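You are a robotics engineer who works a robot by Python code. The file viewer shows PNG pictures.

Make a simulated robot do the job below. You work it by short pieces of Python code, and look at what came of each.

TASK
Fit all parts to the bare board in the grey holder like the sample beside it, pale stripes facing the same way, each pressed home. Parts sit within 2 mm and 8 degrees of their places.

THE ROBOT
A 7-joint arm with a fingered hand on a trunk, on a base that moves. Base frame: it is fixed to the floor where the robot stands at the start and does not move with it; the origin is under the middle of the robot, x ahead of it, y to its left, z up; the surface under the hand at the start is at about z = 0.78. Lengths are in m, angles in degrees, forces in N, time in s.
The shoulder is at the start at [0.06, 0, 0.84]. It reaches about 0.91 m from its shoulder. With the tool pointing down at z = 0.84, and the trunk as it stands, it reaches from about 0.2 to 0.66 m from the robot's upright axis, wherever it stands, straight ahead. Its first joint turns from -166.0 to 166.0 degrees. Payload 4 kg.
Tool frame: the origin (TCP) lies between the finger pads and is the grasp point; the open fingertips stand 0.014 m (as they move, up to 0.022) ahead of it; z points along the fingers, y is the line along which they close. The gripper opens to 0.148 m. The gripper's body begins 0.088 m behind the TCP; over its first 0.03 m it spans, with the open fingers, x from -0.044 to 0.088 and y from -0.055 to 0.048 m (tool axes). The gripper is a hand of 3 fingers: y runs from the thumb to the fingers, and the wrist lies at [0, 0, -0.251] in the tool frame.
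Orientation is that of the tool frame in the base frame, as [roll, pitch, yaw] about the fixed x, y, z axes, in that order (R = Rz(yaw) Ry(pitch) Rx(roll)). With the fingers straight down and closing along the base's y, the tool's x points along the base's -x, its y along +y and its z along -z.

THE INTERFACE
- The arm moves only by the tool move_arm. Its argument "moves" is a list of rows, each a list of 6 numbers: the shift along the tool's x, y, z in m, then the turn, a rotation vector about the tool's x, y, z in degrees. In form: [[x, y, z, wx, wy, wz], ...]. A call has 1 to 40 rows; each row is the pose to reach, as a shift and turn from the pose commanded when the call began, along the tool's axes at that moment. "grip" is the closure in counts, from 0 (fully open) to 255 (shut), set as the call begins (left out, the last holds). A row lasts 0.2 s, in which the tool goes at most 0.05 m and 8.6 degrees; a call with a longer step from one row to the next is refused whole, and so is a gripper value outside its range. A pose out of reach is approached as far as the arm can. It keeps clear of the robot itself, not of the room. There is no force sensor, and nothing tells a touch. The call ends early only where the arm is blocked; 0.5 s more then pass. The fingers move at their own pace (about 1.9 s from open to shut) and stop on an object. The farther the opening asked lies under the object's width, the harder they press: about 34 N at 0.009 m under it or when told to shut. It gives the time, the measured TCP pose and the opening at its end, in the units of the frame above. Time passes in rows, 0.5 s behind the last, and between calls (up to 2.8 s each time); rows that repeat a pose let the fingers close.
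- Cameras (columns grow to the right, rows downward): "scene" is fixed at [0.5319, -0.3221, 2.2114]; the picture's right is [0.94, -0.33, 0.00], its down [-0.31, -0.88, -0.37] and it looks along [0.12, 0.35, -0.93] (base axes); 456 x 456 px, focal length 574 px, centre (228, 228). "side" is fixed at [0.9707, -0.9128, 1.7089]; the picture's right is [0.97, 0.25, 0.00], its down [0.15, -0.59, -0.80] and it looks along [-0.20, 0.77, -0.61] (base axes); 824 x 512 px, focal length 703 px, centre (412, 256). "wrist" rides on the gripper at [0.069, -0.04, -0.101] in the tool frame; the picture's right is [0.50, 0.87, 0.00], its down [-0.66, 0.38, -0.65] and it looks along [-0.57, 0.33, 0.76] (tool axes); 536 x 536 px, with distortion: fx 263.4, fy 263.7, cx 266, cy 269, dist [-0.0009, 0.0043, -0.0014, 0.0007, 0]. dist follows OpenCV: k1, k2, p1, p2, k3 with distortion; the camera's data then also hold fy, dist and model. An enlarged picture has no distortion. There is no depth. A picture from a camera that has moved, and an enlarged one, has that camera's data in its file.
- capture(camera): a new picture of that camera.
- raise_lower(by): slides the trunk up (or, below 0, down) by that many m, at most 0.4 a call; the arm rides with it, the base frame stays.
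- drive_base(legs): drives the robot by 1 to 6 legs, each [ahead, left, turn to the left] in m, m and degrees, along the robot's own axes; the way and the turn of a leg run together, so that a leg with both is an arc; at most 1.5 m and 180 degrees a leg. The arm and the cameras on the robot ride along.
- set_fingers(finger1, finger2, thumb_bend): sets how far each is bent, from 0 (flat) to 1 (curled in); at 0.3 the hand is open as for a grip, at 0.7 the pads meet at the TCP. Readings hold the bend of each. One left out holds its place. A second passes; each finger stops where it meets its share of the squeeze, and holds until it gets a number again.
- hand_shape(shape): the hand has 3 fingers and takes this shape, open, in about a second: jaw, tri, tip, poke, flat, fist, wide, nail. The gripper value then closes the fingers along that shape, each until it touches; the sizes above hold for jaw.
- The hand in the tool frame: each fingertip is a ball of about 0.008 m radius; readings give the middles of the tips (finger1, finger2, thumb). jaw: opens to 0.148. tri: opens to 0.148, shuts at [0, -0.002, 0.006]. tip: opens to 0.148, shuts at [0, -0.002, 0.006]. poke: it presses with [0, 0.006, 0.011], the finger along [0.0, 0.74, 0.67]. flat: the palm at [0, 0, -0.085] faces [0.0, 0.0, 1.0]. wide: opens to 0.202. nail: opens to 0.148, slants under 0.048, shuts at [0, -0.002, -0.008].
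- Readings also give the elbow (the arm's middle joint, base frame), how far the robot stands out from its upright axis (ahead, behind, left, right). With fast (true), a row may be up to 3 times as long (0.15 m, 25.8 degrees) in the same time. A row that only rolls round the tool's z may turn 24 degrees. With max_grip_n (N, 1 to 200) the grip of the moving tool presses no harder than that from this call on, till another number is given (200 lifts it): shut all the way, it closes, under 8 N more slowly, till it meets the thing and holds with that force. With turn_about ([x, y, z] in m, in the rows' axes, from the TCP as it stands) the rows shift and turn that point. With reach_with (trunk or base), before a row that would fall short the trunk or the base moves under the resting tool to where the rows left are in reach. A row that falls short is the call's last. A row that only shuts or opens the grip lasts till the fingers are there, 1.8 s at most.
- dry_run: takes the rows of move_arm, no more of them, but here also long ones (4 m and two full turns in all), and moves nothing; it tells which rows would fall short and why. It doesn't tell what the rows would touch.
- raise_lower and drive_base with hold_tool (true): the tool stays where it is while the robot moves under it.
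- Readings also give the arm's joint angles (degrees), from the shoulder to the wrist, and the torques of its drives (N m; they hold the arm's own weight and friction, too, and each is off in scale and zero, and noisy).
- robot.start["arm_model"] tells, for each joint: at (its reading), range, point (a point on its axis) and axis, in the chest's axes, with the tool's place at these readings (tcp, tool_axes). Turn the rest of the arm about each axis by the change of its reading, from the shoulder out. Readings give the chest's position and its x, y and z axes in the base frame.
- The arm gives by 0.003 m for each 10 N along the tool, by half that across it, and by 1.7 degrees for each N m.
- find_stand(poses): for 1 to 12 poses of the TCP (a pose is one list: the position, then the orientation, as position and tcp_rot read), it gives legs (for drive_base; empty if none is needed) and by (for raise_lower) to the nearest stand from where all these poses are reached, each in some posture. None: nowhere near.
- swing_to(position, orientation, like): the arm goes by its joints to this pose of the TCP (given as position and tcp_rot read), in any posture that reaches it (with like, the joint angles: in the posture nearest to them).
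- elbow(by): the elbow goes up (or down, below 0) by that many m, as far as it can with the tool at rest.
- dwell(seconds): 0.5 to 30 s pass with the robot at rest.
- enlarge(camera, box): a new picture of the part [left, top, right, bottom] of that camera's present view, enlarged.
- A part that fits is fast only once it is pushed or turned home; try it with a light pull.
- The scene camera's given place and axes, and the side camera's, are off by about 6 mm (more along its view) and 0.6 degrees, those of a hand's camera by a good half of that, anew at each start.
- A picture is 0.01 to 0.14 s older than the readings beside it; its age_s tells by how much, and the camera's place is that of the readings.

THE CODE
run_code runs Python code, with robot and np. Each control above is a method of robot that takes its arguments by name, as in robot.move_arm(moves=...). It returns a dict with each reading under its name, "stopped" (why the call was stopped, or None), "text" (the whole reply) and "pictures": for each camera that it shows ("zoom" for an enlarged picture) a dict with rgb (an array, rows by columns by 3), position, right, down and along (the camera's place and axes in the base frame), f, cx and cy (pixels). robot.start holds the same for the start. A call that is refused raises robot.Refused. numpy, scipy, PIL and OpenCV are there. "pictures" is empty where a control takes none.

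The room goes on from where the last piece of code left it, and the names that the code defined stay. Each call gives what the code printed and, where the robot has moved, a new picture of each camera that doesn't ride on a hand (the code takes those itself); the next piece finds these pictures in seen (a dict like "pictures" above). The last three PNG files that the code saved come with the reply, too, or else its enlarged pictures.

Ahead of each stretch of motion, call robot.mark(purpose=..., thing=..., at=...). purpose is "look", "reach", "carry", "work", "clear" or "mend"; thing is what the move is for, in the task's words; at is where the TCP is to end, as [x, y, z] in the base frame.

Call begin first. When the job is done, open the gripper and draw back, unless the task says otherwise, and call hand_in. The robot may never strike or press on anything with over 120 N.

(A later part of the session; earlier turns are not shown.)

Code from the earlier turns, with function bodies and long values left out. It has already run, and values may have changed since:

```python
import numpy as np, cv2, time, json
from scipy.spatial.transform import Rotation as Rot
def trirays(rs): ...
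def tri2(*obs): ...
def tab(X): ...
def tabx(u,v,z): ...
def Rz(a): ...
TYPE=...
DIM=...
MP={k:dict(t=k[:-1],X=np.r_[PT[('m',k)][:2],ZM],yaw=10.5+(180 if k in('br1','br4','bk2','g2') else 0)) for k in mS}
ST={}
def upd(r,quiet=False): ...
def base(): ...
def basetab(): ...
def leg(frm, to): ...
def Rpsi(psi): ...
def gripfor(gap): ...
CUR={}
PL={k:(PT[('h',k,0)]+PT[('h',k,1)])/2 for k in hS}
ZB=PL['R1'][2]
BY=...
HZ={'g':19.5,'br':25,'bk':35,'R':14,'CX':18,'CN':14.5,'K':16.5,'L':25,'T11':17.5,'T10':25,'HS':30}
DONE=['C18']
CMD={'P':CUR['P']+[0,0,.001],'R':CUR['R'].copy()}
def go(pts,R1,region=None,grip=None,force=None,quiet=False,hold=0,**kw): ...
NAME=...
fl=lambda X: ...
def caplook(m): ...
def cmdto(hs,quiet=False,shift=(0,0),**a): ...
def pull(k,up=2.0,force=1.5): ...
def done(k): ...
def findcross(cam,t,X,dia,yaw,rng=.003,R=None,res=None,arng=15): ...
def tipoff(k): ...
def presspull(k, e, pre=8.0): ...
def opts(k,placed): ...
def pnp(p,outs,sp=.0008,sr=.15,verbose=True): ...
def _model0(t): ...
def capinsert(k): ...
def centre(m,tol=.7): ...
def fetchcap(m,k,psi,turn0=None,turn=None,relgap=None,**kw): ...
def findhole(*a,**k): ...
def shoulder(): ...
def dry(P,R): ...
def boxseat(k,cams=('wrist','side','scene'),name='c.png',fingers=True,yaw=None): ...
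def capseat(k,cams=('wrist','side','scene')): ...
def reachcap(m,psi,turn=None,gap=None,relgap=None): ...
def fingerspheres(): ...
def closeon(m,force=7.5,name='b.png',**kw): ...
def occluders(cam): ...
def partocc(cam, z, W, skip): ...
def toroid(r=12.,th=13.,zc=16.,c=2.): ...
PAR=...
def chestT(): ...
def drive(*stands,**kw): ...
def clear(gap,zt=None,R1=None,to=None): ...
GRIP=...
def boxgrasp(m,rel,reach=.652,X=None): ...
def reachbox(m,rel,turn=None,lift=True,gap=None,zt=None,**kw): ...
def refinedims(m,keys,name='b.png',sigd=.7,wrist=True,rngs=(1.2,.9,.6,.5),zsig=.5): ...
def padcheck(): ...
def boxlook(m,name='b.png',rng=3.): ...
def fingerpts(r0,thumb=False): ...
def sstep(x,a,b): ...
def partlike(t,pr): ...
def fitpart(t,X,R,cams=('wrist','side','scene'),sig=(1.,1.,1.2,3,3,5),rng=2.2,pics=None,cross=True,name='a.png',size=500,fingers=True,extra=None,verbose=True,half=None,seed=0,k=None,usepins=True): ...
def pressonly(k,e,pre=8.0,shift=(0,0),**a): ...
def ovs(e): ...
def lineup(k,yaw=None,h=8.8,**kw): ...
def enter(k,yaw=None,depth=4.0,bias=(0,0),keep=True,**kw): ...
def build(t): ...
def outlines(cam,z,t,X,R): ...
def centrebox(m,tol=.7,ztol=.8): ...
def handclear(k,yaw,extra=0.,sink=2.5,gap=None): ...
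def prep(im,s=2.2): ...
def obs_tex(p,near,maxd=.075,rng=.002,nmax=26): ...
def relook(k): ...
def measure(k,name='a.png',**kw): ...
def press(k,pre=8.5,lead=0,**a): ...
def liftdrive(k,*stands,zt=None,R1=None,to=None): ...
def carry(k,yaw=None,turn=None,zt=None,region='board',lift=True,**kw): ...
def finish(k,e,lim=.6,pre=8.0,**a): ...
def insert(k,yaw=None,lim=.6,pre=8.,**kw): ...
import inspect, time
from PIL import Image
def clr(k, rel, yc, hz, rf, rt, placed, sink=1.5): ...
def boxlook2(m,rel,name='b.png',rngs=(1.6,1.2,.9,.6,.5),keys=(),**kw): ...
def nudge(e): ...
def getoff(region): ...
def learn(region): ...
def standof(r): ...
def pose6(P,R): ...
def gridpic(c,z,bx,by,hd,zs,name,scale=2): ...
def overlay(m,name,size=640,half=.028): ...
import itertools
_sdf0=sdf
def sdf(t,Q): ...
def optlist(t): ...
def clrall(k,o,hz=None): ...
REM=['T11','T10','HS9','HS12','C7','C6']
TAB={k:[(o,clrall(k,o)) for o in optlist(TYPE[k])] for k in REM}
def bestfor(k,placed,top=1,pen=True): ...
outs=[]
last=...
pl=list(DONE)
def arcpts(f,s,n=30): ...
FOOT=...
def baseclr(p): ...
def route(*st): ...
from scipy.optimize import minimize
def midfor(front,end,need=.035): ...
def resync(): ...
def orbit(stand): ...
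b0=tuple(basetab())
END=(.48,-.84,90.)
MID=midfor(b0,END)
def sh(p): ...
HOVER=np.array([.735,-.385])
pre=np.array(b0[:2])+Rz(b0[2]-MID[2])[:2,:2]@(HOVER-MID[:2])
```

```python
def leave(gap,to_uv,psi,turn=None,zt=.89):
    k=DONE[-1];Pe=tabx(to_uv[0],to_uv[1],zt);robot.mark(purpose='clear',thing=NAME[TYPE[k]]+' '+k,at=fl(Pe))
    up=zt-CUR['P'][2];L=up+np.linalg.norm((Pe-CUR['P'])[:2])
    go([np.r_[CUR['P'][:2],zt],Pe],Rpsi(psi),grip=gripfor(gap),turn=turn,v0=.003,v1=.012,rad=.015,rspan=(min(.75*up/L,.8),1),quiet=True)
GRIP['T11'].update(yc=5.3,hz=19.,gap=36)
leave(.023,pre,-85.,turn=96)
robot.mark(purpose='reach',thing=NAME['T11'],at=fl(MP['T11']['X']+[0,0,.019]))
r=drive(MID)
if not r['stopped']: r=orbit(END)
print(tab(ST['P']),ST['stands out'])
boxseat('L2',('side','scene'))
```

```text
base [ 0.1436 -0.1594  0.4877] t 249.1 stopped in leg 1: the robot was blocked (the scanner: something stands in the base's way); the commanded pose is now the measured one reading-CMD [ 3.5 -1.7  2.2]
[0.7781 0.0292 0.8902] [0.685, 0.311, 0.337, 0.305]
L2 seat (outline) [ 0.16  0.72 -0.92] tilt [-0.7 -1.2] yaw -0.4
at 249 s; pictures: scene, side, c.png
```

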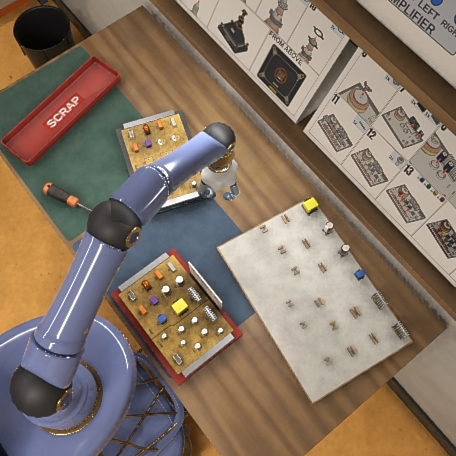

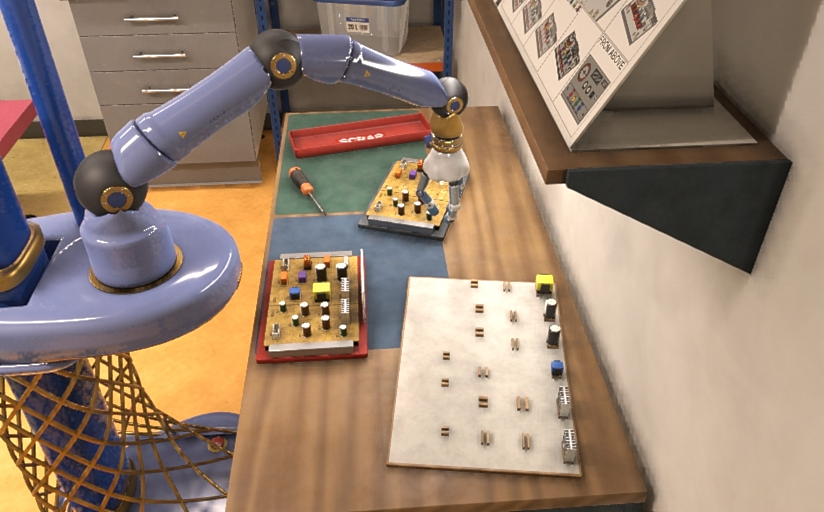

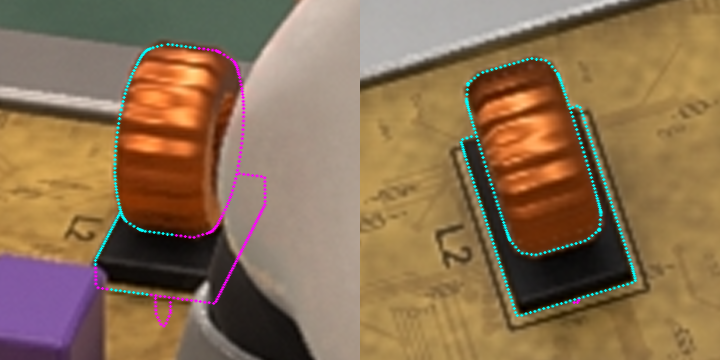

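```python
resync()
x0,y0,hd0=ST['robot x, y, heading'];print(x0,y0,hd0,base(),basetab())
def free(ah,lf,turn=0,rad=.64,z=.85,fs=(0,110,-110)):
    bx,by,hd=base();A=np.array([bx,by])+Rz(hd)[:2,:2]@[ah,lf];h=hd+turn;S=A+.06*Rz(h)[:2,0]
    P=[[float(S[0]+rad*np.cos(np.radians(h+f))),float(S[1]+rad*np.sin(np.radians(h+f))),z,180,0,float((180+h+f+180)%360-180)] for f in fs]
    r=robot.find_stand(poses=P);return r['legs']
t0=time.time()
for ah,lf in ((0,0),(0,-.075),(0,-.15),(-.075,0),(-.075,-.075),(0,.075),(-.075,.15),(0,-.3),(0,-.45)): print(ah,lf,free(ah,lf))
print(time.time()-t0)
p=robot.capture(camera='wrist')['pictures']['wrist'];Image.fromarray(p['rgb']).save('a.png')
```

```text
0.1873 -0.1064 19.7 (np.float64(0.1877), np.float64(-0.104), np.float64(19.487708465361557)) [ 0.1436 -0.1594  0.4877]
0 0 None
0 -0.075 None
0 -0.15 None
-0.075 0 None
-0.075 -0.075 None
0 0.075 None
-0.075 0.15 None
0 -0.3 None
0 -0.45 None
1.2973356246948242
at 249 s; pictures: scene, side, a.png
```

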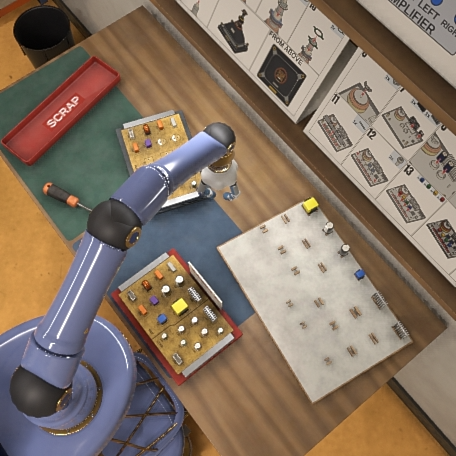

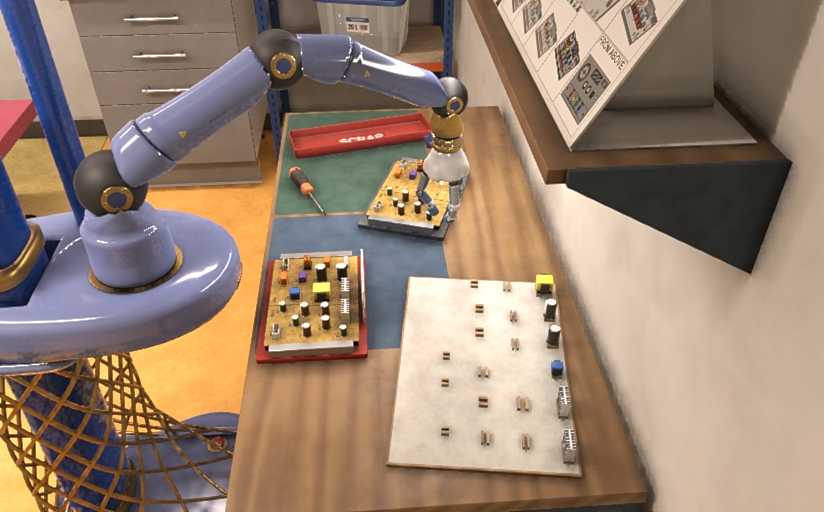

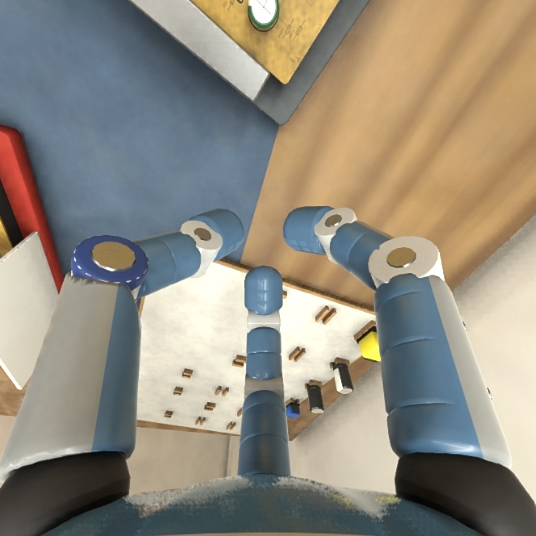

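```python
for rad,fs in ((.61,(0,85,-85)),(.62,(0,85,-85)),(.63,(0,85,-85)),(.61,(0,110,-110)),(.60,(0,110,-110)),(.62,(0,120,-120))):
    print(rad,fs,[(ah,lf,free(ah,lf,rad=rad,fs=fs,z=.825)) for ah,lf in ((0,0),(-.075,.15),(-.15,.3))])
Image.fromarray(np.zeros((8,8,3),np.uint8)).save('a.png')
```

```text
0.61 (0, 85, -85) [(0, 0, []), (-0.075, 0.15, [[0.0, 0.15, 0.0]]), (-0.15, 0.3, [[-0.075, 0.3, 0.0]])]
0.62 (0, 85, -85) [(0, 0, []), (-0.075, 0.15, [[0.0, 0.15, 0.0]]), (-0.15, 0.3, [[0.0, 0.3, 0.0]])]
0.63 (0, 85, -85) [(0, 0, None), (-0.075, 0.15, [[0.0, 0.15, 0.0]]), (-0.15, 0.3, [[-0.075, 0.3, 0.0]])]
0.61 (0, 110, -110) [(0, 0, []), (-0.075, 0.15, [[-0.075, 0.15, 0.0]]), (-0.15, 0.3, [[-0.15, 0.3, 0.0]])]
0.6 (0, 110, -110) [(0, 0, []), (-0.075, 0.15, [[-0.075, 0.15, 0.0]]), (-0.15, 0.3, [[-0.15, 0.3, 0.0]])]
0.62 (0, 120, -120) [(0, 0, []), (-0.075, 0.15, [[-0.075, 0.15, 0.0]]), (-0.15, 0.3, [[-0.15, 0.3, 0.0]])]
at 249 s; pictures: scene, side, a.png
```

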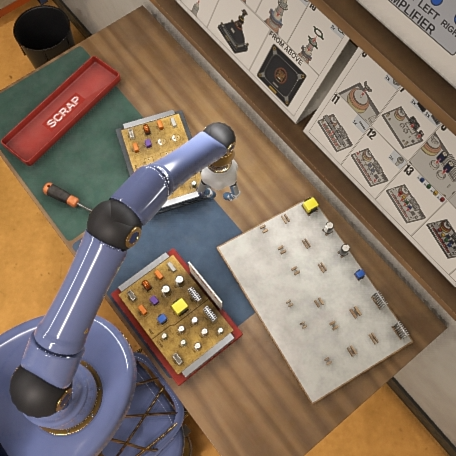

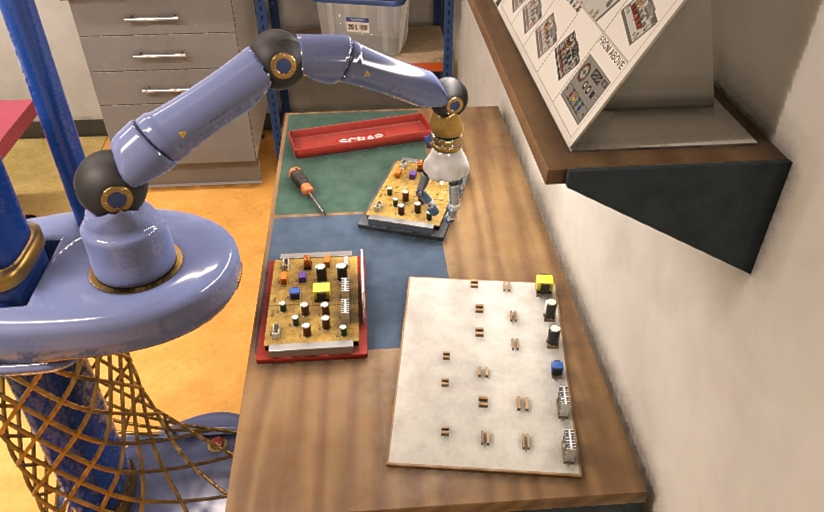

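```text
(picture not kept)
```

```python
def isfree(ah,lf,turn=0):
    L=free(ah,lf,turn,rad=.62,fs=(0,120,-120),z=.825)
    if L is None: return '#'
    if L==[]: return '.' if abs(ah)+abs(lf)+abs(turn)<1e-6 else 'o'
    e=np.array(L[0][:2])-[ah,lf];t=sum(l[2] for l in L)
    return '.' if np.abs(e).max()<.01 and abs(t-turn)<1 else ('t' if np.abs(e).max()<.01 else 'o')
t0=time.time();b=basetab();ahs=np.arange(-8,9)*.075;MAP={}
print('u:    ',' '.join('%5.2f'%(b[0]+a) for a in ahs))
for j in range(4,-14,-1):
    row=[isfree(a,j*.075) for a in ahs];MAP[j]=row;print('%6.2f'%(b[1]+j*.075),' '.join('%5s'%r for r in row))
    if time.time()-t0>100: break
print(time.time()-t0)
Image.fromarray(np.zeros((8,8,3),np.uint8)).save('a.png')
```

```text
u:     -0.46 -0.38 -0.31 -0.23 -0.16 -0.08 -0.01  0.07  0.14  0.22  0.29  0.37  0.44  0.52  0.59  0.67  0.74
  0.14     .     .     .     .     .     .     .     .     .     #     #     #     #     #     #     #     #
  0.07     .     .     .     .     .     .     .     .     .     #     #     #     #     #     #     #     #
 -0.01     #     #     #     #     #     .     .     .     .     #     #     #     #     #     #     #     #
 -0.08     #     #     #     #     #     .     .     .     .     #     #     #     #     #     #     #     #
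 -0.16     #     #     #     #     #     #     #     #     .     #     #     #     #     #     #     #     #
 -0.23     #     .     #     #     #     #     #     #     #     #     #     #     #     #     #     #     #
 -0.31     #     #     #     #     #     #     #     #     #     #     #     #     #     #     #     #     #
 -0.38     #     #     #     #     #     .     #     #     #     #     #     #     #     #     #     #     #
 -0.46     #     #     #     #     #     .     #     #     #     #     #     #     #     #     #     #     #
 -0.53     #     #     #     #     #     #     #     #     #     #     #     #     #     #     #     #     #
 -0.61     #     #     #     #     #     #     #     #     #     #     #     #     #     #     #     #     #
 -0.68     #     #     #     #     #     #     #     .     #     #     #     #     #     #     #     #     #
 -0.76     #     #     #     #     #     .     .     .     .     #     #     #     #     #     #     #     #
 -0.83     #     #     #     #     .     .     .     .     .     .     #     #     #     #     #     #     #
 -0.91     .     .     .     .     .     .     .     .     .     .     .     .     .     .     .     .     #
 -0.98     .     .     .     .     .     .     .     .     .     .     .     .     .     .     .     .     #
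 -1.06     .     .     .     .     .     .     .     .     .     .     .     .     .     .     .     .     #
 -1.13     .     .     .     .     .     .     .     .     .     .     .     .     .     .     .     .     #
42.54105496406555
at 249 s; pictures: scene, side, a.png
```

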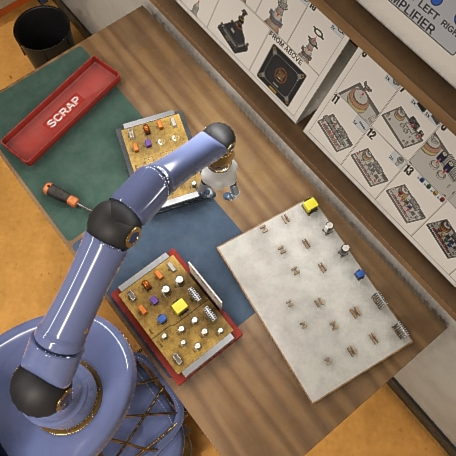

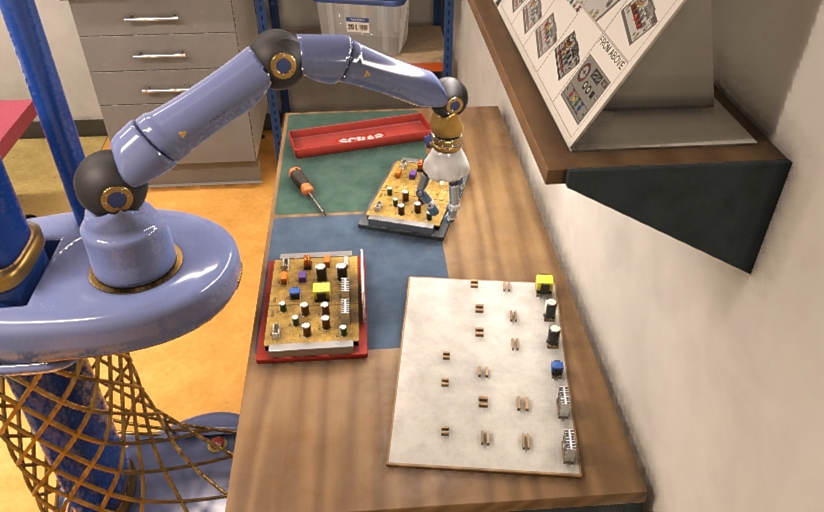

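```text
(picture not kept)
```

```python
t0=time.time();ahs2=np.arange(-16,-7)*.075
print('u:    ',' '.join('%5.2f'%(b[0]+a) for a in ahs2))
for j in range(6,-14,-1):
    row=[isfree(a,j*.075) for a in ahs2];print('%6.2f'%(b[1]+j*.075),' '.join('%5s'%r for r in row))
    if time.time()-t0>100: break
for turn in (15,30,45,60,-15,-30,-45,-60):
    print(turn,[isfree(0,j*.075,turn) for j in range(2,-10,-1)],[isfree(.075,j*.075,turn) for j in range(2,-10,-1)])
    if time.time()-t0>110: break
Image.fromarray(np.zeros((8,8,3),np.uint8)).save('a.png')
```

```text
u:     -1.06 -0.98 -0.91 -0.83 -0.76 -0.68 -0.61 -0.53 -0.46
  0.29     #     #     .     .     .     .     .     .     .
  0.22     #     #     .     .     .     .     .     .     .
  0.14     #     #     .     .     .     .     .     .     .
  0.07     #     #     .     .     .     .     .     .     .
 -0.01     #     #     .     .     .     .     #     #     #
 -0.08     #     #     .     .     .     .     #     #     #
 -0.16     #     #     .     .     .     .     #     #     #
 -0.23     #     #     .     .     .     .     #     #     #
 -0.31     #     #     .     .     .     .     #     #     #
 -0.38     #     #     .     .     .     #     #     #     #
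 -0.46     #     .     .     .     .     #     #     #     #
 -0.53     .     .     .     .     .     #     #     #     #
 -0.61     #     #     .     .     .     #     #     #     #
 -0.68     #     #     #     #     .     #     #     #     #
 -0.76     #     #     #     #     #     #     #     #     #
 -0.83     #     #     #     #     #     #     #     #     #
 -0.91     #     #     #     #     #     #     #     #     .
 -0.98     #     #     #     #     #     #     #     .     .
 -1.06     #     #     #     #     #     #     #     #     .
 -1.13     #     #     #     #     #     #     #     #     .
15 ['.', '.', '#', '#', '#', '#', '#', '#', '#', '#', '.', '.'] ['#', '#', '#', '#', '#', '#', '#', '#', '#', '#', '#', '.']
30 ['#', '#', '#', '#', '#', '#', '#', '#', '#', '#', '.', '.'] ['#', '#', '#', '#', '#', '#', '#', '#', '#', '#', '#', '.']
45 ['#', '#', '#', '#', '#', '#', '#', '#', '#', '#', '#', '#'] ['#', '#', '#', '#', '#', '#', '#', '#', '#', '#', '#', '#']
60 ['#', '#', '#', '#', '#', '#', '#', '#', '#', '#', '.', '.'] ['#', '#', '#', '#', '#', '#', '#', '#', '#', '#', '#', '.']
-15 ['.', '.', '.', '#', '#', '#', '#', '#', '#', '#', '.', '.'] ['#', '#', '#', '#', '#', '#', '#', '#', '#', '#', '#', '.']
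-30 ['#', '#', '#', '#', '#', '#', '#', '#', '#', '#', '.', '.'] ['#', '#', '#', '#', '#', '#', '#', '#', '#', '#', '#', '.']
-45 ['#', '#', '#', '#', '#', '#', '#', '#', '#', '#', '#', '#'] ['#', '#', '#', '#', '#', '#', '#', '#', '#', '#', '#', '#']
-60 ['#', '#', '#', '#', '#', '#', '#', '#', '#', '#', '.', '.'] ['#', '#', '#', '#', '#', '#', '#', '#', '#', '#', '#', '.']
at 249 s; pictures: scene, side, a.png
```

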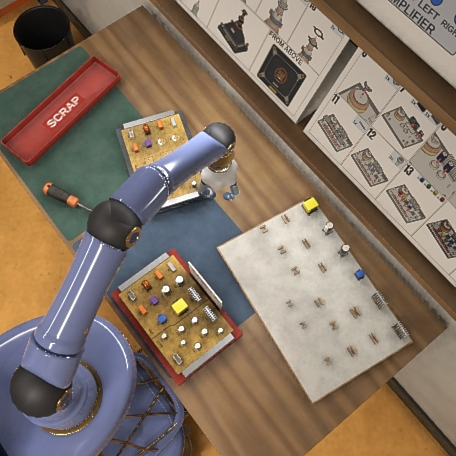

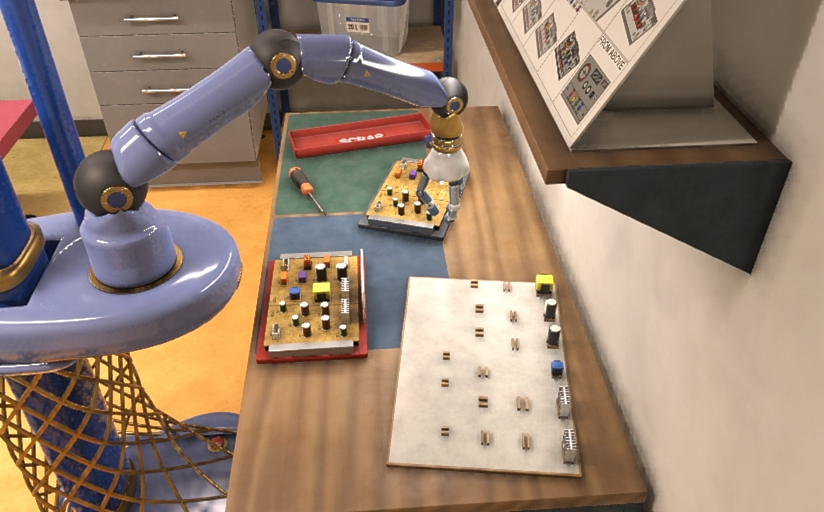

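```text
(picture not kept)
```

```python
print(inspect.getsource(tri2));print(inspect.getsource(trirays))
s0=robot.start['pictures']
for nm,a,b_ in (('knob',(117,390),(229.3,461.7)),('knob R',(120.3,431.5),(190.5,502.5)),('knob L',(98,353.5),(237,407))):
    try:
        X=tri2([('scene',s0['scene'],a),('side',s0['side'],b_)]);print(nm,X)
    except Exception as ex: print(nm,repr(ex))
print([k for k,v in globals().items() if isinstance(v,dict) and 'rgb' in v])
print(robot.start['arm_model'])
Image.fromarray(s0['wrist']['rgb']).resize((1072,1072),Image.LANCZOS).save('a.png')
```

```text
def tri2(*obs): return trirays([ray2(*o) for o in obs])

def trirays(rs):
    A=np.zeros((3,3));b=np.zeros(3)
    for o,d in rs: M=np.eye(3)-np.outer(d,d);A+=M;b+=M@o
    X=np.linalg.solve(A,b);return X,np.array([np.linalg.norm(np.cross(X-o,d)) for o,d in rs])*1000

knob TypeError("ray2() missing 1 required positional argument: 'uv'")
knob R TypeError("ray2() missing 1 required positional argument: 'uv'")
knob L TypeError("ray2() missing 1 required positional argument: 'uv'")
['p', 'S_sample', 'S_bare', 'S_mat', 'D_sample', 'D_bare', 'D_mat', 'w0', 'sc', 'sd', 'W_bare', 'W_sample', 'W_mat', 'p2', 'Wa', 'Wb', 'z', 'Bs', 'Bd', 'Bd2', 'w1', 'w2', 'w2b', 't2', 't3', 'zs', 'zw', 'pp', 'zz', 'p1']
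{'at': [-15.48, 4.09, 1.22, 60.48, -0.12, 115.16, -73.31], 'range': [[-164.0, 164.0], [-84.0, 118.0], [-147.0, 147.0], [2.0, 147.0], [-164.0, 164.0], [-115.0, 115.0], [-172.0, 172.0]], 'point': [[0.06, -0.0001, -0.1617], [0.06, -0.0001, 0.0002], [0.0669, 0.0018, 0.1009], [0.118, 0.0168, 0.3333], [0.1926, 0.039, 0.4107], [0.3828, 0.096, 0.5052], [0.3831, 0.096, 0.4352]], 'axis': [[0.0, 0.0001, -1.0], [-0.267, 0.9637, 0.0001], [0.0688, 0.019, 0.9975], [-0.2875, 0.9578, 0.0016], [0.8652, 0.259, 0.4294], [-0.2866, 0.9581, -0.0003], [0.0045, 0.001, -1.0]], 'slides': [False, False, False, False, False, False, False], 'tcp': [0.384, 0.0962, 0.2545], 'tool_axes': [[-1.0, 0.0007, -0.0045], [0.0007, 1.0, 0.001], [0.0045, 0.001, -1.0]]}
at 249 s; pictures: a.png
```

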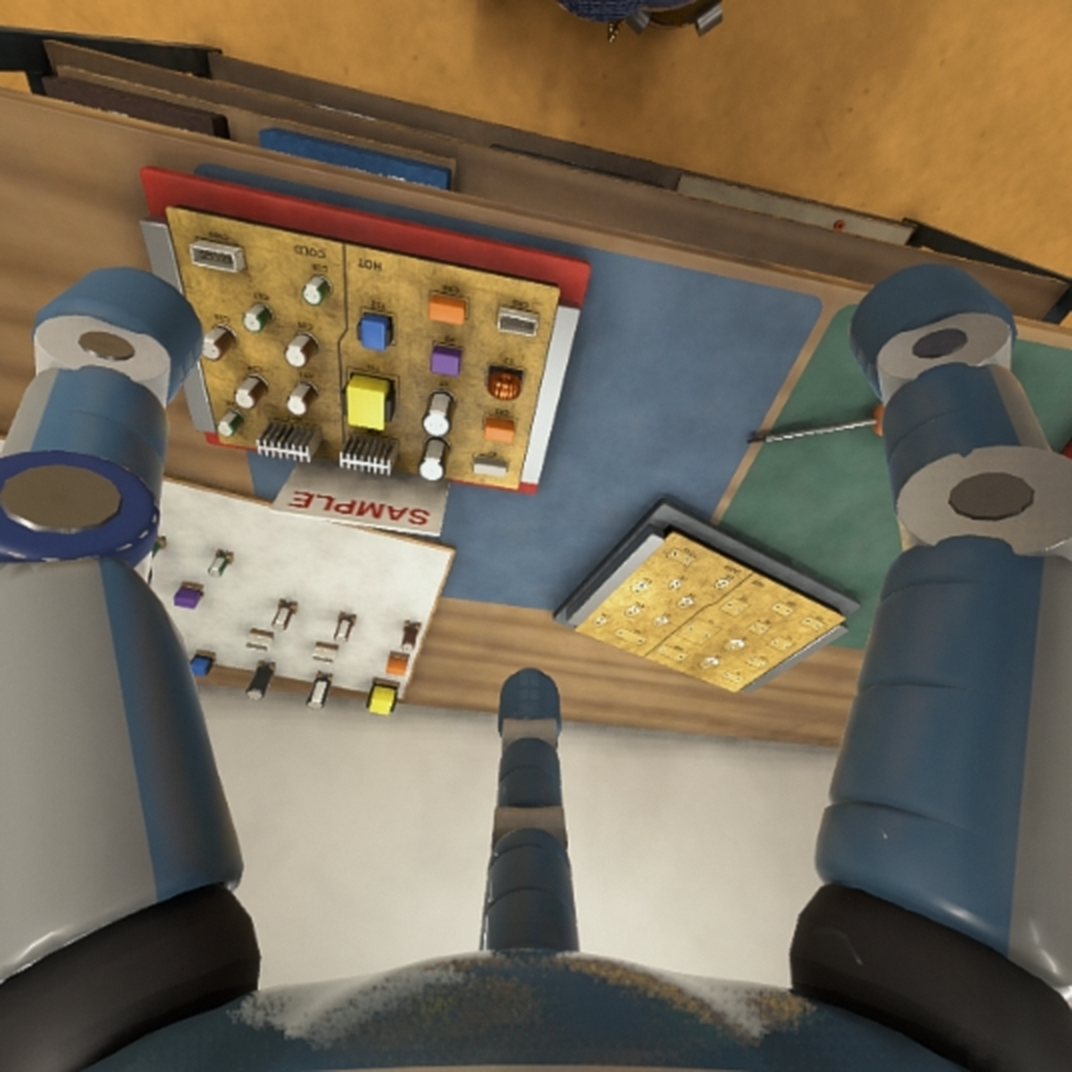

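```python
for nm,a,b_ in (('knob',(117,390),(229.3,461.7)),('knob R',(120.3,431.5),(190.5,502.5)),('knob L',(98,353.5),(237,407))):
    print(nm,tri2(('scene',s0['scene'],a),('side',s0['side'],b_)))
S=shoulder();d=Rz(19+10)[:,0]
for L in (.650,.655,.657,.659,.661,.663):
    print(L,dry(np.r_[(S+d*L)[:2],.83],CUR['R']))
def crop2(im,box,s): return Image.fromarray(im).crop(box).resize(((box[2]-box[0])*s,(box[3]-box[1])*s),Image.LANCZOS)
crop2(s0['scene']['rgb'],(40,320,150,456),7).save('a.png');crop2(s0['side']['rgb'],(100,360,260,512),6).save('b.png');crop2(s0['wrist']['rgb'],(0,0,536,170),3).save('c.png')
```

```text
knob (array([ 0.2604, -0.0004,  0.2533]), array([3.8568, 3.8568]))
knob R (array([ 0.2348, -0.1325,  0.2687]), array([0.0079, 0.0079]))
knob L (array([0.2381, 0.1198, 0.3146]), array([0.551, 0.551]))
0.65 every row is in reach
0.655 every row is in reach
0.657 every row is in reach
0.659 every row is in reach
0.661 every row is in reach
0.663 every row is in reach
at 249 s; pictures: scene, side, a.png, b.png, c.png
```

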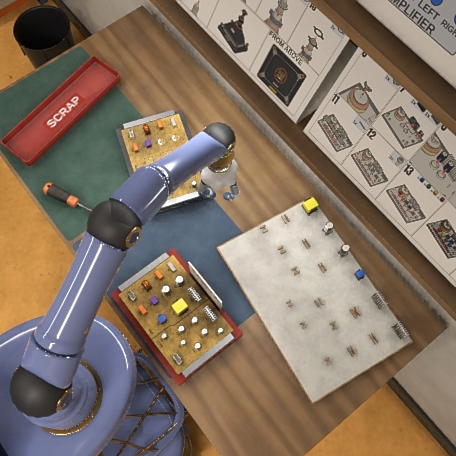

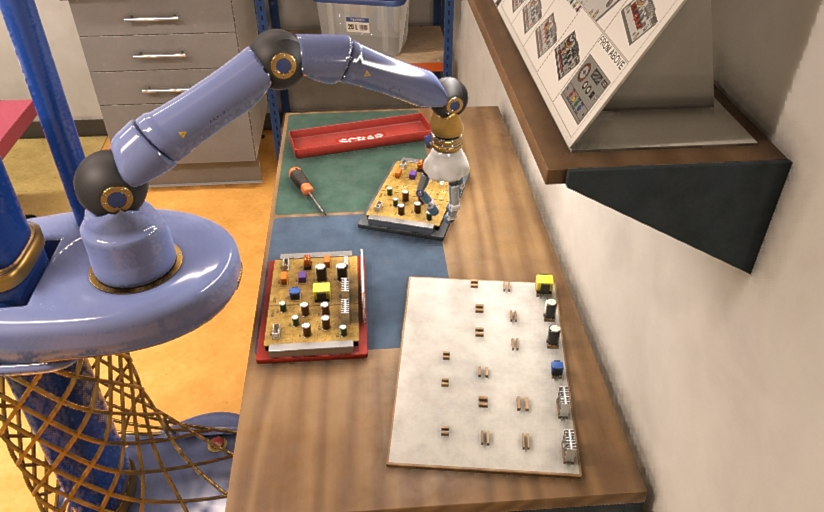

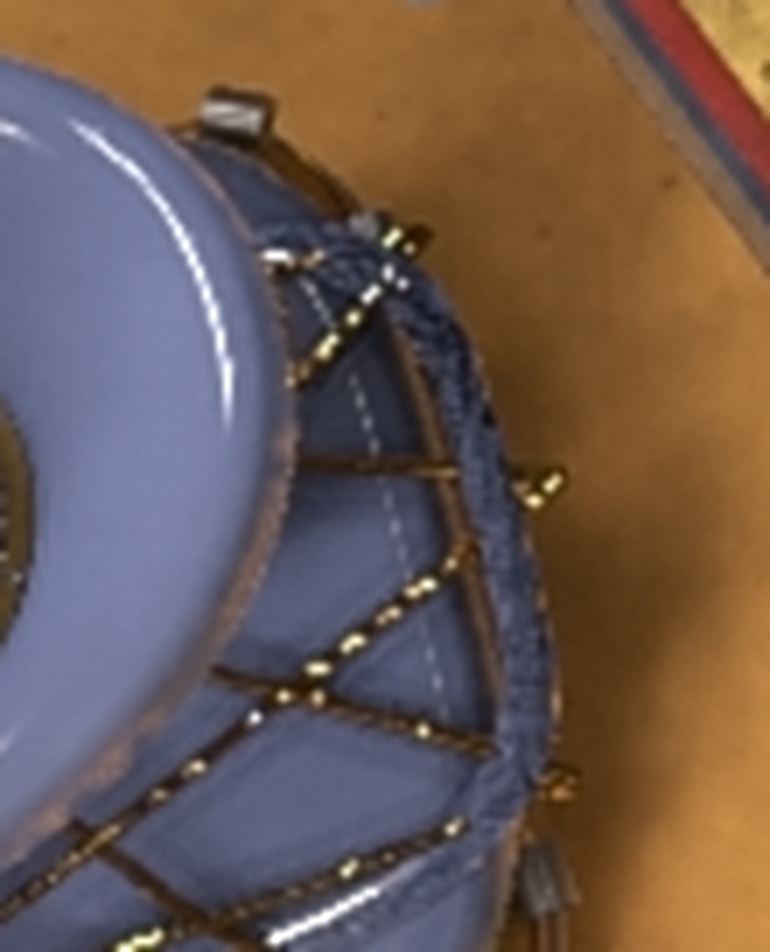

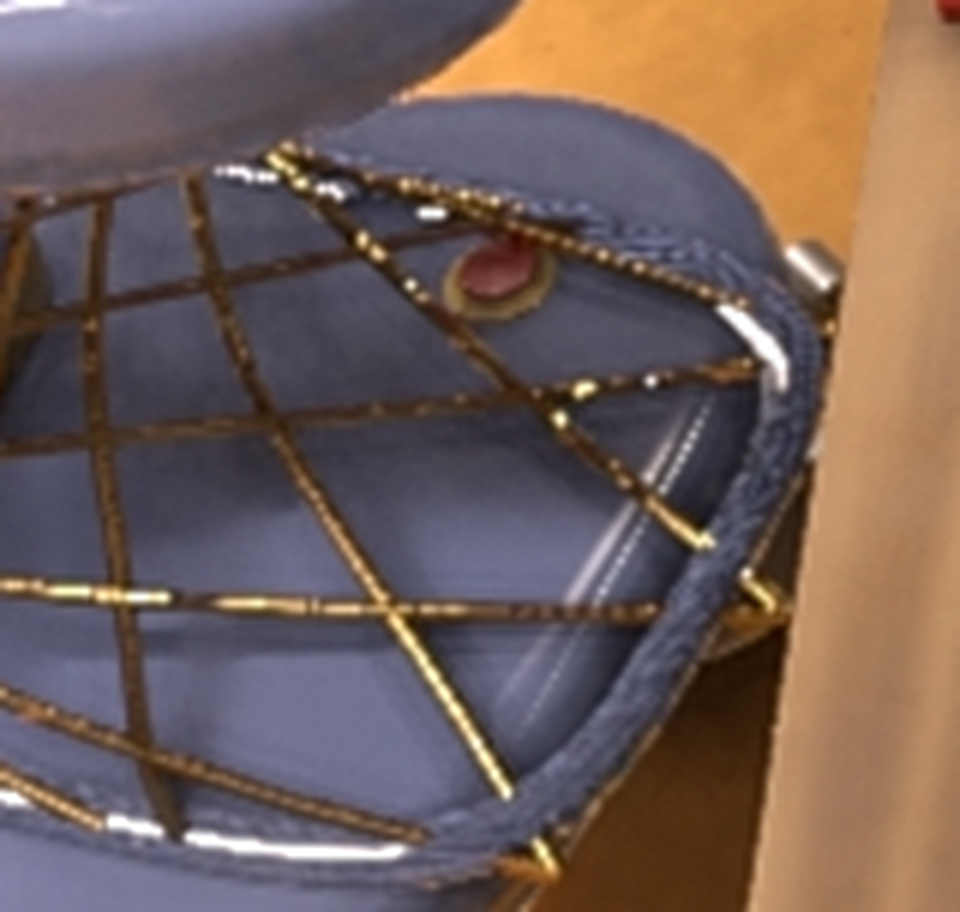

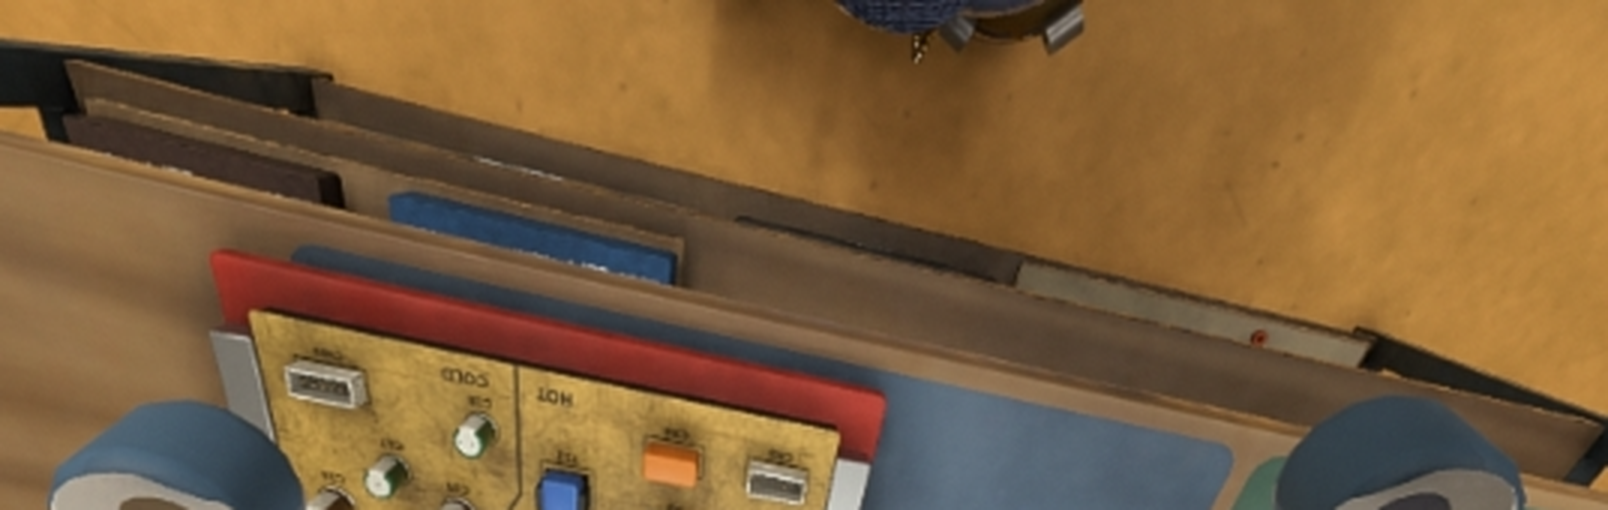

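```python
def rbx(Q,a,b,z0,z1,r):
    e=np.c_[abs(Q[:,0])-a/2+r,abs(Q[:,1])-b/2+r,abs(Q[:,2]-(z0+z1)/2)-(z1-z0)/2+r];return np.linalg.norm(np.clip(e,0,None),axis=1)+np.minimum(e.max(1),0)-r
def sdfx(t,Q):
    if t in('T10','T11'): p=PAR[t];return np.minimum.reduce([rbx(Q,p['a'],p['yb'],p['hb'],p['h'],p['r']),rbx(Q,p['ca'],p['b'],p['hb'],p['ch'],.5),rbx(Q,p['ba'],p['bb'],0,p['hb'],.3)])
    return sdf(t,Q)
FD=[Rz(a)[:,0] for a in(30,150,270)]
def fsph(i,r0):
    F=fingerpts(r0,i==2);return np.outer(F[:,0],FD[i])+np.outer(-F[:,1],[0,0,1]),F[:,2]
def closing(t,P,R):
    # P (mm), R: tool in the part's frame -> radius, contact sphere, ball centre and normal of each finger
    out=[]
    for i in range(3):
        lo,hi=3.,50.
        f=lambda r:(lambda Q,rr:sdfx(t,P+Q@R.T)-rr-np.r_[0,np.full(len(rr)-1,.0)])(*fsph(i,r))
        if f(lo).min()>-1.2: out.append(None);continue
        for _ in range(12):
            mid=(lo+hi)/2
            if f(mid).min()<-1.2: lo=mid
            else: hi=mid
        j=int(f(lo).argmin());Q,rr=fsph(i,lo);W=P+Q@R.T;n=np.array([(sdfx(t,W[:1]+d)-sdfx(t,W[:1]-d))[0] for d in np.eye(3)*.05])/.1;out.append((lo,j,W[0],n))
    return out
US=0.226;REACH=.658
def leanpose(m,rel,yc,cz,vs,dirn=0.,xc=0.,reach=None):
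    # tips' middle at height cz over the part's underside; the part's axis lies yc along the tool's y; lean along the part's x turned by dirn
    reach=reach or REACH;S=tabx(US,vs,1.1) if np.isscalar(vs) else vs;Rp=Rz(10.5);d=Rz(10.5+dirn)[:,0];R0_=Rpsi(10.5+rel);lo,hi=0.,.6
    for _ in range(20):
        th=(lo+hi)/2;R=Rot.from_rotvec(np.cross(d,[0,0,1])*th).as_matrix()@R0_;C=MP[m]['X']+[0,0,cz/1000]-R[:,1]*yc/1000-R[:,0]*xc/1000;P=C-R[:,2]*.006
        if np.linalg.norm(P-R[:,2]*.251-S)>reach: lo=th
        else: hi=th
    return P,R,np.degrees(th)
def inpart(m,P,R): Rp=Rz(MP[m]['yaw']);return Rp.T@(P-MP[m]['X'])*1000,Rp.T@R
def boardclr(k,Pl,Rl,rs,half,sink=1.5,opn=3.):
    Rb=Rz(BY+half);res={n:99. for n in PL if n!=k};low=99.
    for ex,sk in((0.3,sink),(opn,-1.)):
        Qs=[fsph(i,rs[i]+ex) for i in range(3)];Q=np.vstack([q[0] for q in Qs]);rr=np.concatenate([q[1] for q in Qs])
        W=PL[k]+((Pl+Q@Rl.T)@Rb.T-[0,0,sk])/1000
        if ex<1: low=float(((W[:,2]-ZB)*1000+sk-np.minimum(rr,8.5)).min())
        for n in res:
            if np.linalg.norm(PL[n]-PL[k])<.09: res[n]=min(res[n],float((sdf(TYPE[n],(W-PL[n])@Rz(BY)*1000)-rr).min()))
    return res,low
VS={'T11':-.295,'HSa':-.295,'HSb':-.295,'bk1':-.2,'bk2':-.27,'T10':-.125}
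def cand(m,rel,yc,dirn=0.,topm=3.8):
    t=MP[m]['t'];cz=DIM[t][2]-8
    for it in range(3):
        P,R,th=leanpose(m,rel,yc,cz,VS[m],dirn);Pl,Rl=inpart(m,P,R);c=closing(t,Pl,Rl)
        if any(x is None for x in c): return None
        def top(W): return PAR[t]['ch'] if t in('T10','T11') and abs(W[1])>PAR[t]['yb']/2+4 else DIM[t][2]-{'T10':.5,'bk':1.}.get(t,0)
        if it<2: cz+=min(top(x[2])-topm-x[2][2] for x in c)
    return dict(m=m,rel=rel,yc=yc,dirn=dirn,cz=cz,th=th,Pl=Pl,Rl=Rl,rs=[x[0] for x in c],balls=np.array([x[2] for x in c]),nrm=np.array([x[3] for x in c]),js=[x[1] for x in c])
def showc(c,k,placed):
    s='%s rel %d yc %.1f dir %d lean %.1f cz %.1f r %s balls %s'%(c['m'],c['rel'],c['yc'],c['dirn'],c['th'],c['cz'],np.round(c['rs'],1),c['balls'].round(0).astype(int).tolist())
    for half in(0,180):
        res,low=boardclr(k,c['Pl'],c['Rl'],c['rs'],half);s+='\n      half %d low %.1f '%(half,low)+str({n+('' if n in placed else '?'):round(v,1) for n,v in res.items() if v<6})
    print(s)
for rel,yc in ((0,5.5),(180,5.5),(-90,8),(90,8),(90,-11),(-90,-11)): 
    c=cand('T11',rel,yc)
    if c: showc(c,'T11',DONE)
for rel,yc in ((0,6),(180,6),(-90,10),(-90,12),(90,10),(90,-16),(90,-12)):
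    c=cand('T10',rel,yc)
    if c: showc(c,'T10',DONE)
for k in('HS12','HS9'):
  for rel,yc in ((0,7),(180,7),(-90,-4.5),(90,-4.5),(90,-7)):
    c=cand('HSa',rel,yc)
    if c: showc(c,k,DONE)
Image.fromarray(np.zeros((8,8,3),np.uint8)).save('a.png')
```

```text
T11 rel 0 yc 5.5 dir 0 lean 12.0 cz 10.1 r [19.7 20.1 12.3] balls [[-17, 4, 7], [17, 5, 14], [0, -18, 11]]
      half 0 low -2.1 {'T10?': -1.7, 'C18': 3.8}
      half 180 low -2.1 {'K8': 3.2, 'T10?': -10.5}
T11 rel 180 yc 5.5 dir 0 lean 12.2 cz 10.0 r [20.1 19.8 12.3] balls [[17, -5, 14], [-17, -4, 7], [0, 18, 11]]
      half 0 low -2.3 {'K8': 4.6, 'T10?': -2.6}
      half 180 low -2.3 {'T10?': -5.3}
T11 rel -90 yc 8.0 dir 0 lean 10.3 cz 12.0 r [20.6 20.6  9.1] balls [[2, 18, 13], [2, -18, 13], [-17, 0, 10]]
      half 0 low 0.0 {'K8': 1.1, 'C15': 4.5}
      half 180 low 0.0 {'CX4': 2.0, 'T10?': -7.0, 'C18': -2.5}
T11 rel 90 yc 8.0 dir 0 lean 13.9 cz 9.5 r [20.6 20.6  9.6] balls [[-2, -18, 10], [-2, 18, 10], [17, 0, 14]]
      half 0 low 0.5 {'CX4': -3.1, 'T10?': 1.5, 'C18': -7.5}
      half 180 low 0.5 {'K8': -1.4, 'C15': -1.6}
T11 rel 90 yc -11.0 dir 0 lean 9.6 cz 10.8 r [10.6 10.6 28.2] balls [[-16, -9, 9], [-16, 9, 9], [17, 0, 14]]
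      half 0 low -0.3 {'CX4': 1.8, 'T10?': 0.4, 'C18': -0.4}
      half 180 low -0.3 {'C7?': 1.8, 'T10?': 2.8}
T11 rel -90 yc -11.0 dir 0 lean 14.5 cz 9.5 r [11.3 11.3 28.4] balls [[16, 10, 14], [16, -10, 14], [-17, 0, 6]]
      half 0 low -3.9 {'T10?': 5.9}
      half 180 low -3.9 {'CX4': 4.5, 'T10?': -9.5, 'C18': -0.3}
T10 rel 0 yc 6.0 dir 0 lean 18.0 cz 13.8 r [27.5 28.  18.9] balls [[-23, 8, 7], [23, 8, 22], [0, -25, 14]]
      half 0 low -2.5 {'HS9?': -2.8, 'T11?': -4.8, 'C13': 0.3}
      half 180 low -2.5 {'C7?': -4.2, 'HS9?': -10.6}
T10 rel 180 yc 6.0 dir 0 lean 18.5 cz 13.6 r [28.1 27.5 18.9] balls [[23, -8, 22], [-23, -8, 7], [0, 25, 14]]
      half 0 low -3.0 {'C7?': -5.9, 'HS9?': -2.6, 'T11?': 1.9}
      half 180 low -3.0 {'HS9?': -10.7, 'T11?': 5.9, 'C13': -3.4}
T10 rel -90 yc 10.0 dir 0 lean 15.9 cz 18.6 r [28.8 28.8 13.7] balls [[4, 25, 21], [4, -25, 21], [-23, 0, 13]]
      half 0 low 3.0 {'C7?': -3.0, 'T11?': -3.5, 'C13': -3.3}
      half 180 low 3.0 {'C7?': -5.2, 'HS9?': -10.2, 'C13': 4.0, 'C15': 5.5}
T10 rel -90 yc 12.0 dir 0 lean 15.5 cz 19.2 r [28.8 28.8 11.7] balls [[2, 25, 21], [2, -25, 21], [-23, 0, 14]]
      half 0 low 3.8 {'C7?': -4.1, 'T11?': -2.9, 'C13': -3.2}
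      half 180 low 3.8 {'C7?': -5.9, 'HS9?': -9.3, 'C13': 2.6}
T10 rel 90 yc 10.0 dir 0 lean 20.5 cz 12.7 r [28.8 28.8 14.7] balls [[-4, -25, 12], [-4, 25, 12], [23, 0, 22]]
      half 0 low 2.5 {'C7?': -1.9, 'HS9?': 0.7, 'C15': -5.3}
      half 180 low 2.5 {'C7?': 0.9, 'C6?': -4.3, 'T11?': 5.7, 'C13': -4.8}
T10 rel 90 yc -16.0 dir 0 lean 14.6 cz 15.3 r [14.5 14.5 39.8] balls [[-23, -13, 10], [-23, 13, 10], [23, 0, 22]]
      half 0 low 0.9 {'HS9?': -0.3, 'C15': 1.0}
      half 180 low 0.9 {'C6?': -2.7, 'HS9?': 0.1, 'T11?': 5.5, 'HS12?': 0.7}
T10 rel 90 yc -12.0 dir 0 lean 15.5 cz 14.9 r [18.9 18.9 35.9] balls [[-21, -16, 10], [-21, 16, 10], [23, 0, 22]]
      half 0 low 0.6 {'K8': 3.1, 'HS9?': -0.1, 'C15': -2.9}
      half 180 low 0.6 {'C6?': -5.8, 'HS9?': 3.8, 'T11?': 5.5, 'HS12?': -2.5}
HSa rel 0 yc 7.0 dir 0 lean 12.3 cz 22.4 r [15.9 16.2 18.6] balls [[-14, 1, 20], [14, 1, 26], [0, -26, 23]]
      half 0 low 10.8 {'C13': -7.7, 'C19': 0.3}
      half 180 low 10.8 {'HS9?': -1.8}
HSa rel 180 yc 7.0 dir 0 lean 12.1 cz 22.5 r [16.2 15.9 18.6] balls [[14, -1, 26], [-14, -1, 20], [0, 26, 23]]
      half 0 low 10.9 {'HS9?': -1.8, 'C13': 5.0, 'C14': -0.0}
      half 180 low 10.9 {'C13': 2.0, 'C19': 0.3}
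HSa rel -90 yc -4.5 dir 0 lean 13.2 cz 22.1 r [19.7 19.7 18.4] balls [[14, 17, 26], [14, -17, 26], [-14, 0, 20]]
      half 0 low 9.9 {'C13': -0.6}
      half 180 low 9.9 {'C14': 1.8}
HSa rel 90 yc -4.5 dir 0 lean 11.2 cz 22.7 r [19.2 19.2 18.5] balls [[-14, -17, 21], [-14, 17, 21], [14, 0, 26]]
      half 0 low 11.5 {'C13': 4.8, 'C14': -3.2}
      half 180 low 11.5 {'C13': 5.1}
HSa rel 90 yc -7.0 dir 0 lean 10.6 cz 22.8 r [14.2 14.2 21. ] balls [[-14, -12, 21], [-14, 12, 21], [14, 0, 26]]
      half 0 low 11.8 {'C13': 2.3, 'C14': -4.0}
      half 180 low 11.8 {'C13': 5.1}
HSa rel 0 yc 7.0 dir 0 lean 12.3 cz 22.4 r [15.9 16.2 18.6] balls [[-14, 1, 20], [14, 1, 26], [0, -26, 23]]
      half 0 low 10.8 {'T10?': -8.5, 'HS12?': -1.8}
      half 180 low 10.8 {'C6?': -3.0, 'T10?': 0.6}
HSa rel 180 yc 7.0 dir 0 lean 12.1 cz 22.5 r [16.2 15.9 18.6] balls [[14, -1, 26], [-14, -1, 20], [0, 26, 23]]
      half 0 low 10.9 {'C6?': -5.2, 'T10?': -8.4}
      half 180 low 10.9 {'T10?': 0.6, 'HS12?': -1.8}
HSa rel -90 yc -4.5 dir 0 lean 13.2 cz 22.1 r [19.7 19.7 18.4] balls [[14, 17, 26], [14, -17, 26], [-14, 0, 20]]
      half 0 low 9.9 {'T10?': -5.7}
      half 180 low 9.9 {'C6?': 4.0}
HSa rel 90 yc -4.5 dir 0 lean 11.2 cz 22.7 r [19.2 19.2 18.5] balls [[-14, -17, 21], [-14, 17, 21], [14, 0, 26]]
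      half 0 low 11.5 {'T10?': 5.8}
      half 180 low 11.5 {'T10?': 1.5}
HSa rel 90 yc -7.0 dir 0 lean 10.6 cz 22.8 r [14.2 14.2 21. ] balls [[-14, -12, 21], [-14, 12, 21], [14, 0, 26]]
      half 0 low 11.8 {'T10?': 3.3}
      half 180 low 11.8 {'T10?': 1.5}
at 249 s; pictures: a.png
```

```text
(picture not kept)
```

```python
def wallclr(m,Pl,Rl,rs):
    Rp=Rz(MP[m]['yaw']);P=MP[m]['X']+Rp@Pl/1000;R=Rp@Rl
    pts=[np.r_[Rz(-30)[:,0]*.082+[0,0,-.108],.02]]+[np.r_[FD[i]*(.039+.0005*(rs[i]+6))+[0,0,-.04],.011] for i in range(3)]+[np.r_[0,0,-.105,.05]]
    return min(1.038-tab(P+R@q[:3])[0]-q[3] for q in pts)*1000
CC={}
t0=time.time()
for m in('bk1','bk2'):
    for dirn in(-10,8,26):
        for rel in range(-180,180,8):
            c=cand(m,rel,0,dirn,topm=3.5)
            c['wall']=wallclr(m,c['Pl'],c['Rl'],c['rs']);c['clr']={k:boardclr(k,c['Pl'],c['Rl'],c['rs'],0)[0] for k in('C6','C7')};CC[m,dirn,rel]=c
print(time.time()-t0)
for k,others in (('C7',['T11','T10']),('C7',['T11','T10','C6']),('C6',['T11','T10']),('C6',['T11','T10','C7']),('C6',['T11','T10','C7','HS9']),('C6',['T11','T10','HS9'])):
    for m in('bk1','bk2'):
        pl=DONE+others;L=sorted([(round(min(c['clr'][k][n] for n in pl),1),min(pl,key=lambda n:c['clr'][k][n]),key[1],key[2],round(c['th'],1),round(c['wall'])) for key,c in CC.items() if key[0]==m and c['wall']>12],reverse=True)[:4]
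        print(k,others,m,L)
Image.fromarray(np.zeros((8,8,3),np.uint8)).save('a.png')
```

```text
3.2019522190093994
C7 ['T11', 'T10'] bk1 [(6.0, 'L2', 26, -164, np.float64(17.3), 33), (4.5, 'K8', 8, -52, np.float64(16.3), 42), (4.3, 'K8', 26, -52, np.float64(17.3), 42), (4.3, 'CX3', -10, -52, np.float64(17.4), 42)]
C7 ['T11', 'T10'] bk2 [(9.8, 'CX3', -10, 12, np.float64(14.6), 52), (9.1, 'L2', -10, 132, np.float64(14.6), 30), (9.1, 'L2', -10, -108, np.float64(14.6), 52), (8.4, 'CX3', 8, 12, np.float64(13.8), 52)]
C7 ['T11', 'T10', 'C6'] bk1 [(2.0, 'K8', 26, -60, np.float64(17.3), 46), (2.0, 'K8', 8, -60, np.float64(16.3), 46), (1.8, 'K8', -10, -60, np.float64(17.4), 46), (0.6, 'C6', 26, 68, np.float64(17.3), 42)]
C7 ['T11', 'T10', 'C6'] bk2 [(5.5, 'CX3', -10, -12, np.float64(14.6), 44), (4.9, 'CX3', 8, -20, np.float64(13.8), 43), (4.8, 'T10', -10, -20, np.float64(14.6), 44), (4.5, 'CX3', 8, -12, np.float64(13.8), 44)]
C6 ['T11', 'T10'] bk1 [(15.4, 'R1', 26, 12, np.float64(17.3), 44), (15.4, 'R1', 26, -108, np.float64(17.3), 44), (15.3, 'CX3', -10, -116, np.float64(17.3), 40), (15.2, 'R1', 26, 132, np.float64(17.3), 24)]
C6 ['T11', 'T10'] bk2 [(16.0, 'CX3', 8, 172, np.float64(13.8), 23), (15.7, 'T10', 26, 52, np.float64(14.6), 59), (15.5, 'T10', -10, 172, np.float64(14.6), 23), (14.9, 'CX3', 26, 172, np.float64(14.6), 23)]
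C6 ['T11', 'T10', 'C7'] bk1 [(6.3, 'R1', -10, -44, np.float64(17.4), 39), (5.9, 'T10', 8, -36, np.float64(16.3), 37), (5.7, 'T10', 8, -44, np.float64(16.3), 39), (5.6, 'T10', 26, -20, np.float64(17.3), 35)]
C6 ['T11', 'T10', 'C7'] bk2 [(13.1, 'T10', 8, 148, np.float64(13.8), 22), (12.4, 'T10', -10, 148, np.float64(14.6), 22), (12.3, 'C7', -10, 156, np.float64(14.6), 21), (12.2, 'C7', 8, 156, np.float64(13.8), 21)]
C6 ['T11', 'T10', 'C7', 'HS9'] bk1 [(6.3, 'R1', -10, -44, np.float64(17.4), 39), (5.9, 'T10', 8, -36, np.float64(16.3), 37), (5.7, 'T10', 8, -44, np.float64(16.3), 39), (5.1, 'CX3', 8, -28, np.float64(16.3), 35)]
C6 ['T11', 'T10', 'C7', 'HS9'] bk2 [(11.1, 'HS9', 8, 140, np.float64(13.8), 25), (10.7, 'HS9', -10, 140, np.float64(14.6), 25), (10.5, 'T10', 8, 20, np.float64(13.8), 56), (10.5, 'T10', 8, -100, np.float64(13.8), 56)]
C6 ['T11', 'T10', 'HS9'] bk1 [(9.1, 'T10', 26, -60, np.float64(17.3), 46), (8.5, 'R1', 8, 52, np.float64(16.3), 51), (8.2, 'HS9', 26, 52, np.float64(17.3), 50), (7.6, 'R1', 8, -60, np.float64(16.3), 46)]
C6 ['T11', 'T10', 'HS9'] bk2 [(11.1, 'HS9', 8, 140, np.float64(13.8), 25), (10.7, 'HS9', -10, 140, np.float64(14.6), 25), (10.6, 'R1', -10, 12, np.float64(14.6), 52), (10.5, 'T10', 8, 20, np.float64(13.8), 56)]
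at 249 s; pictures: a.png
```

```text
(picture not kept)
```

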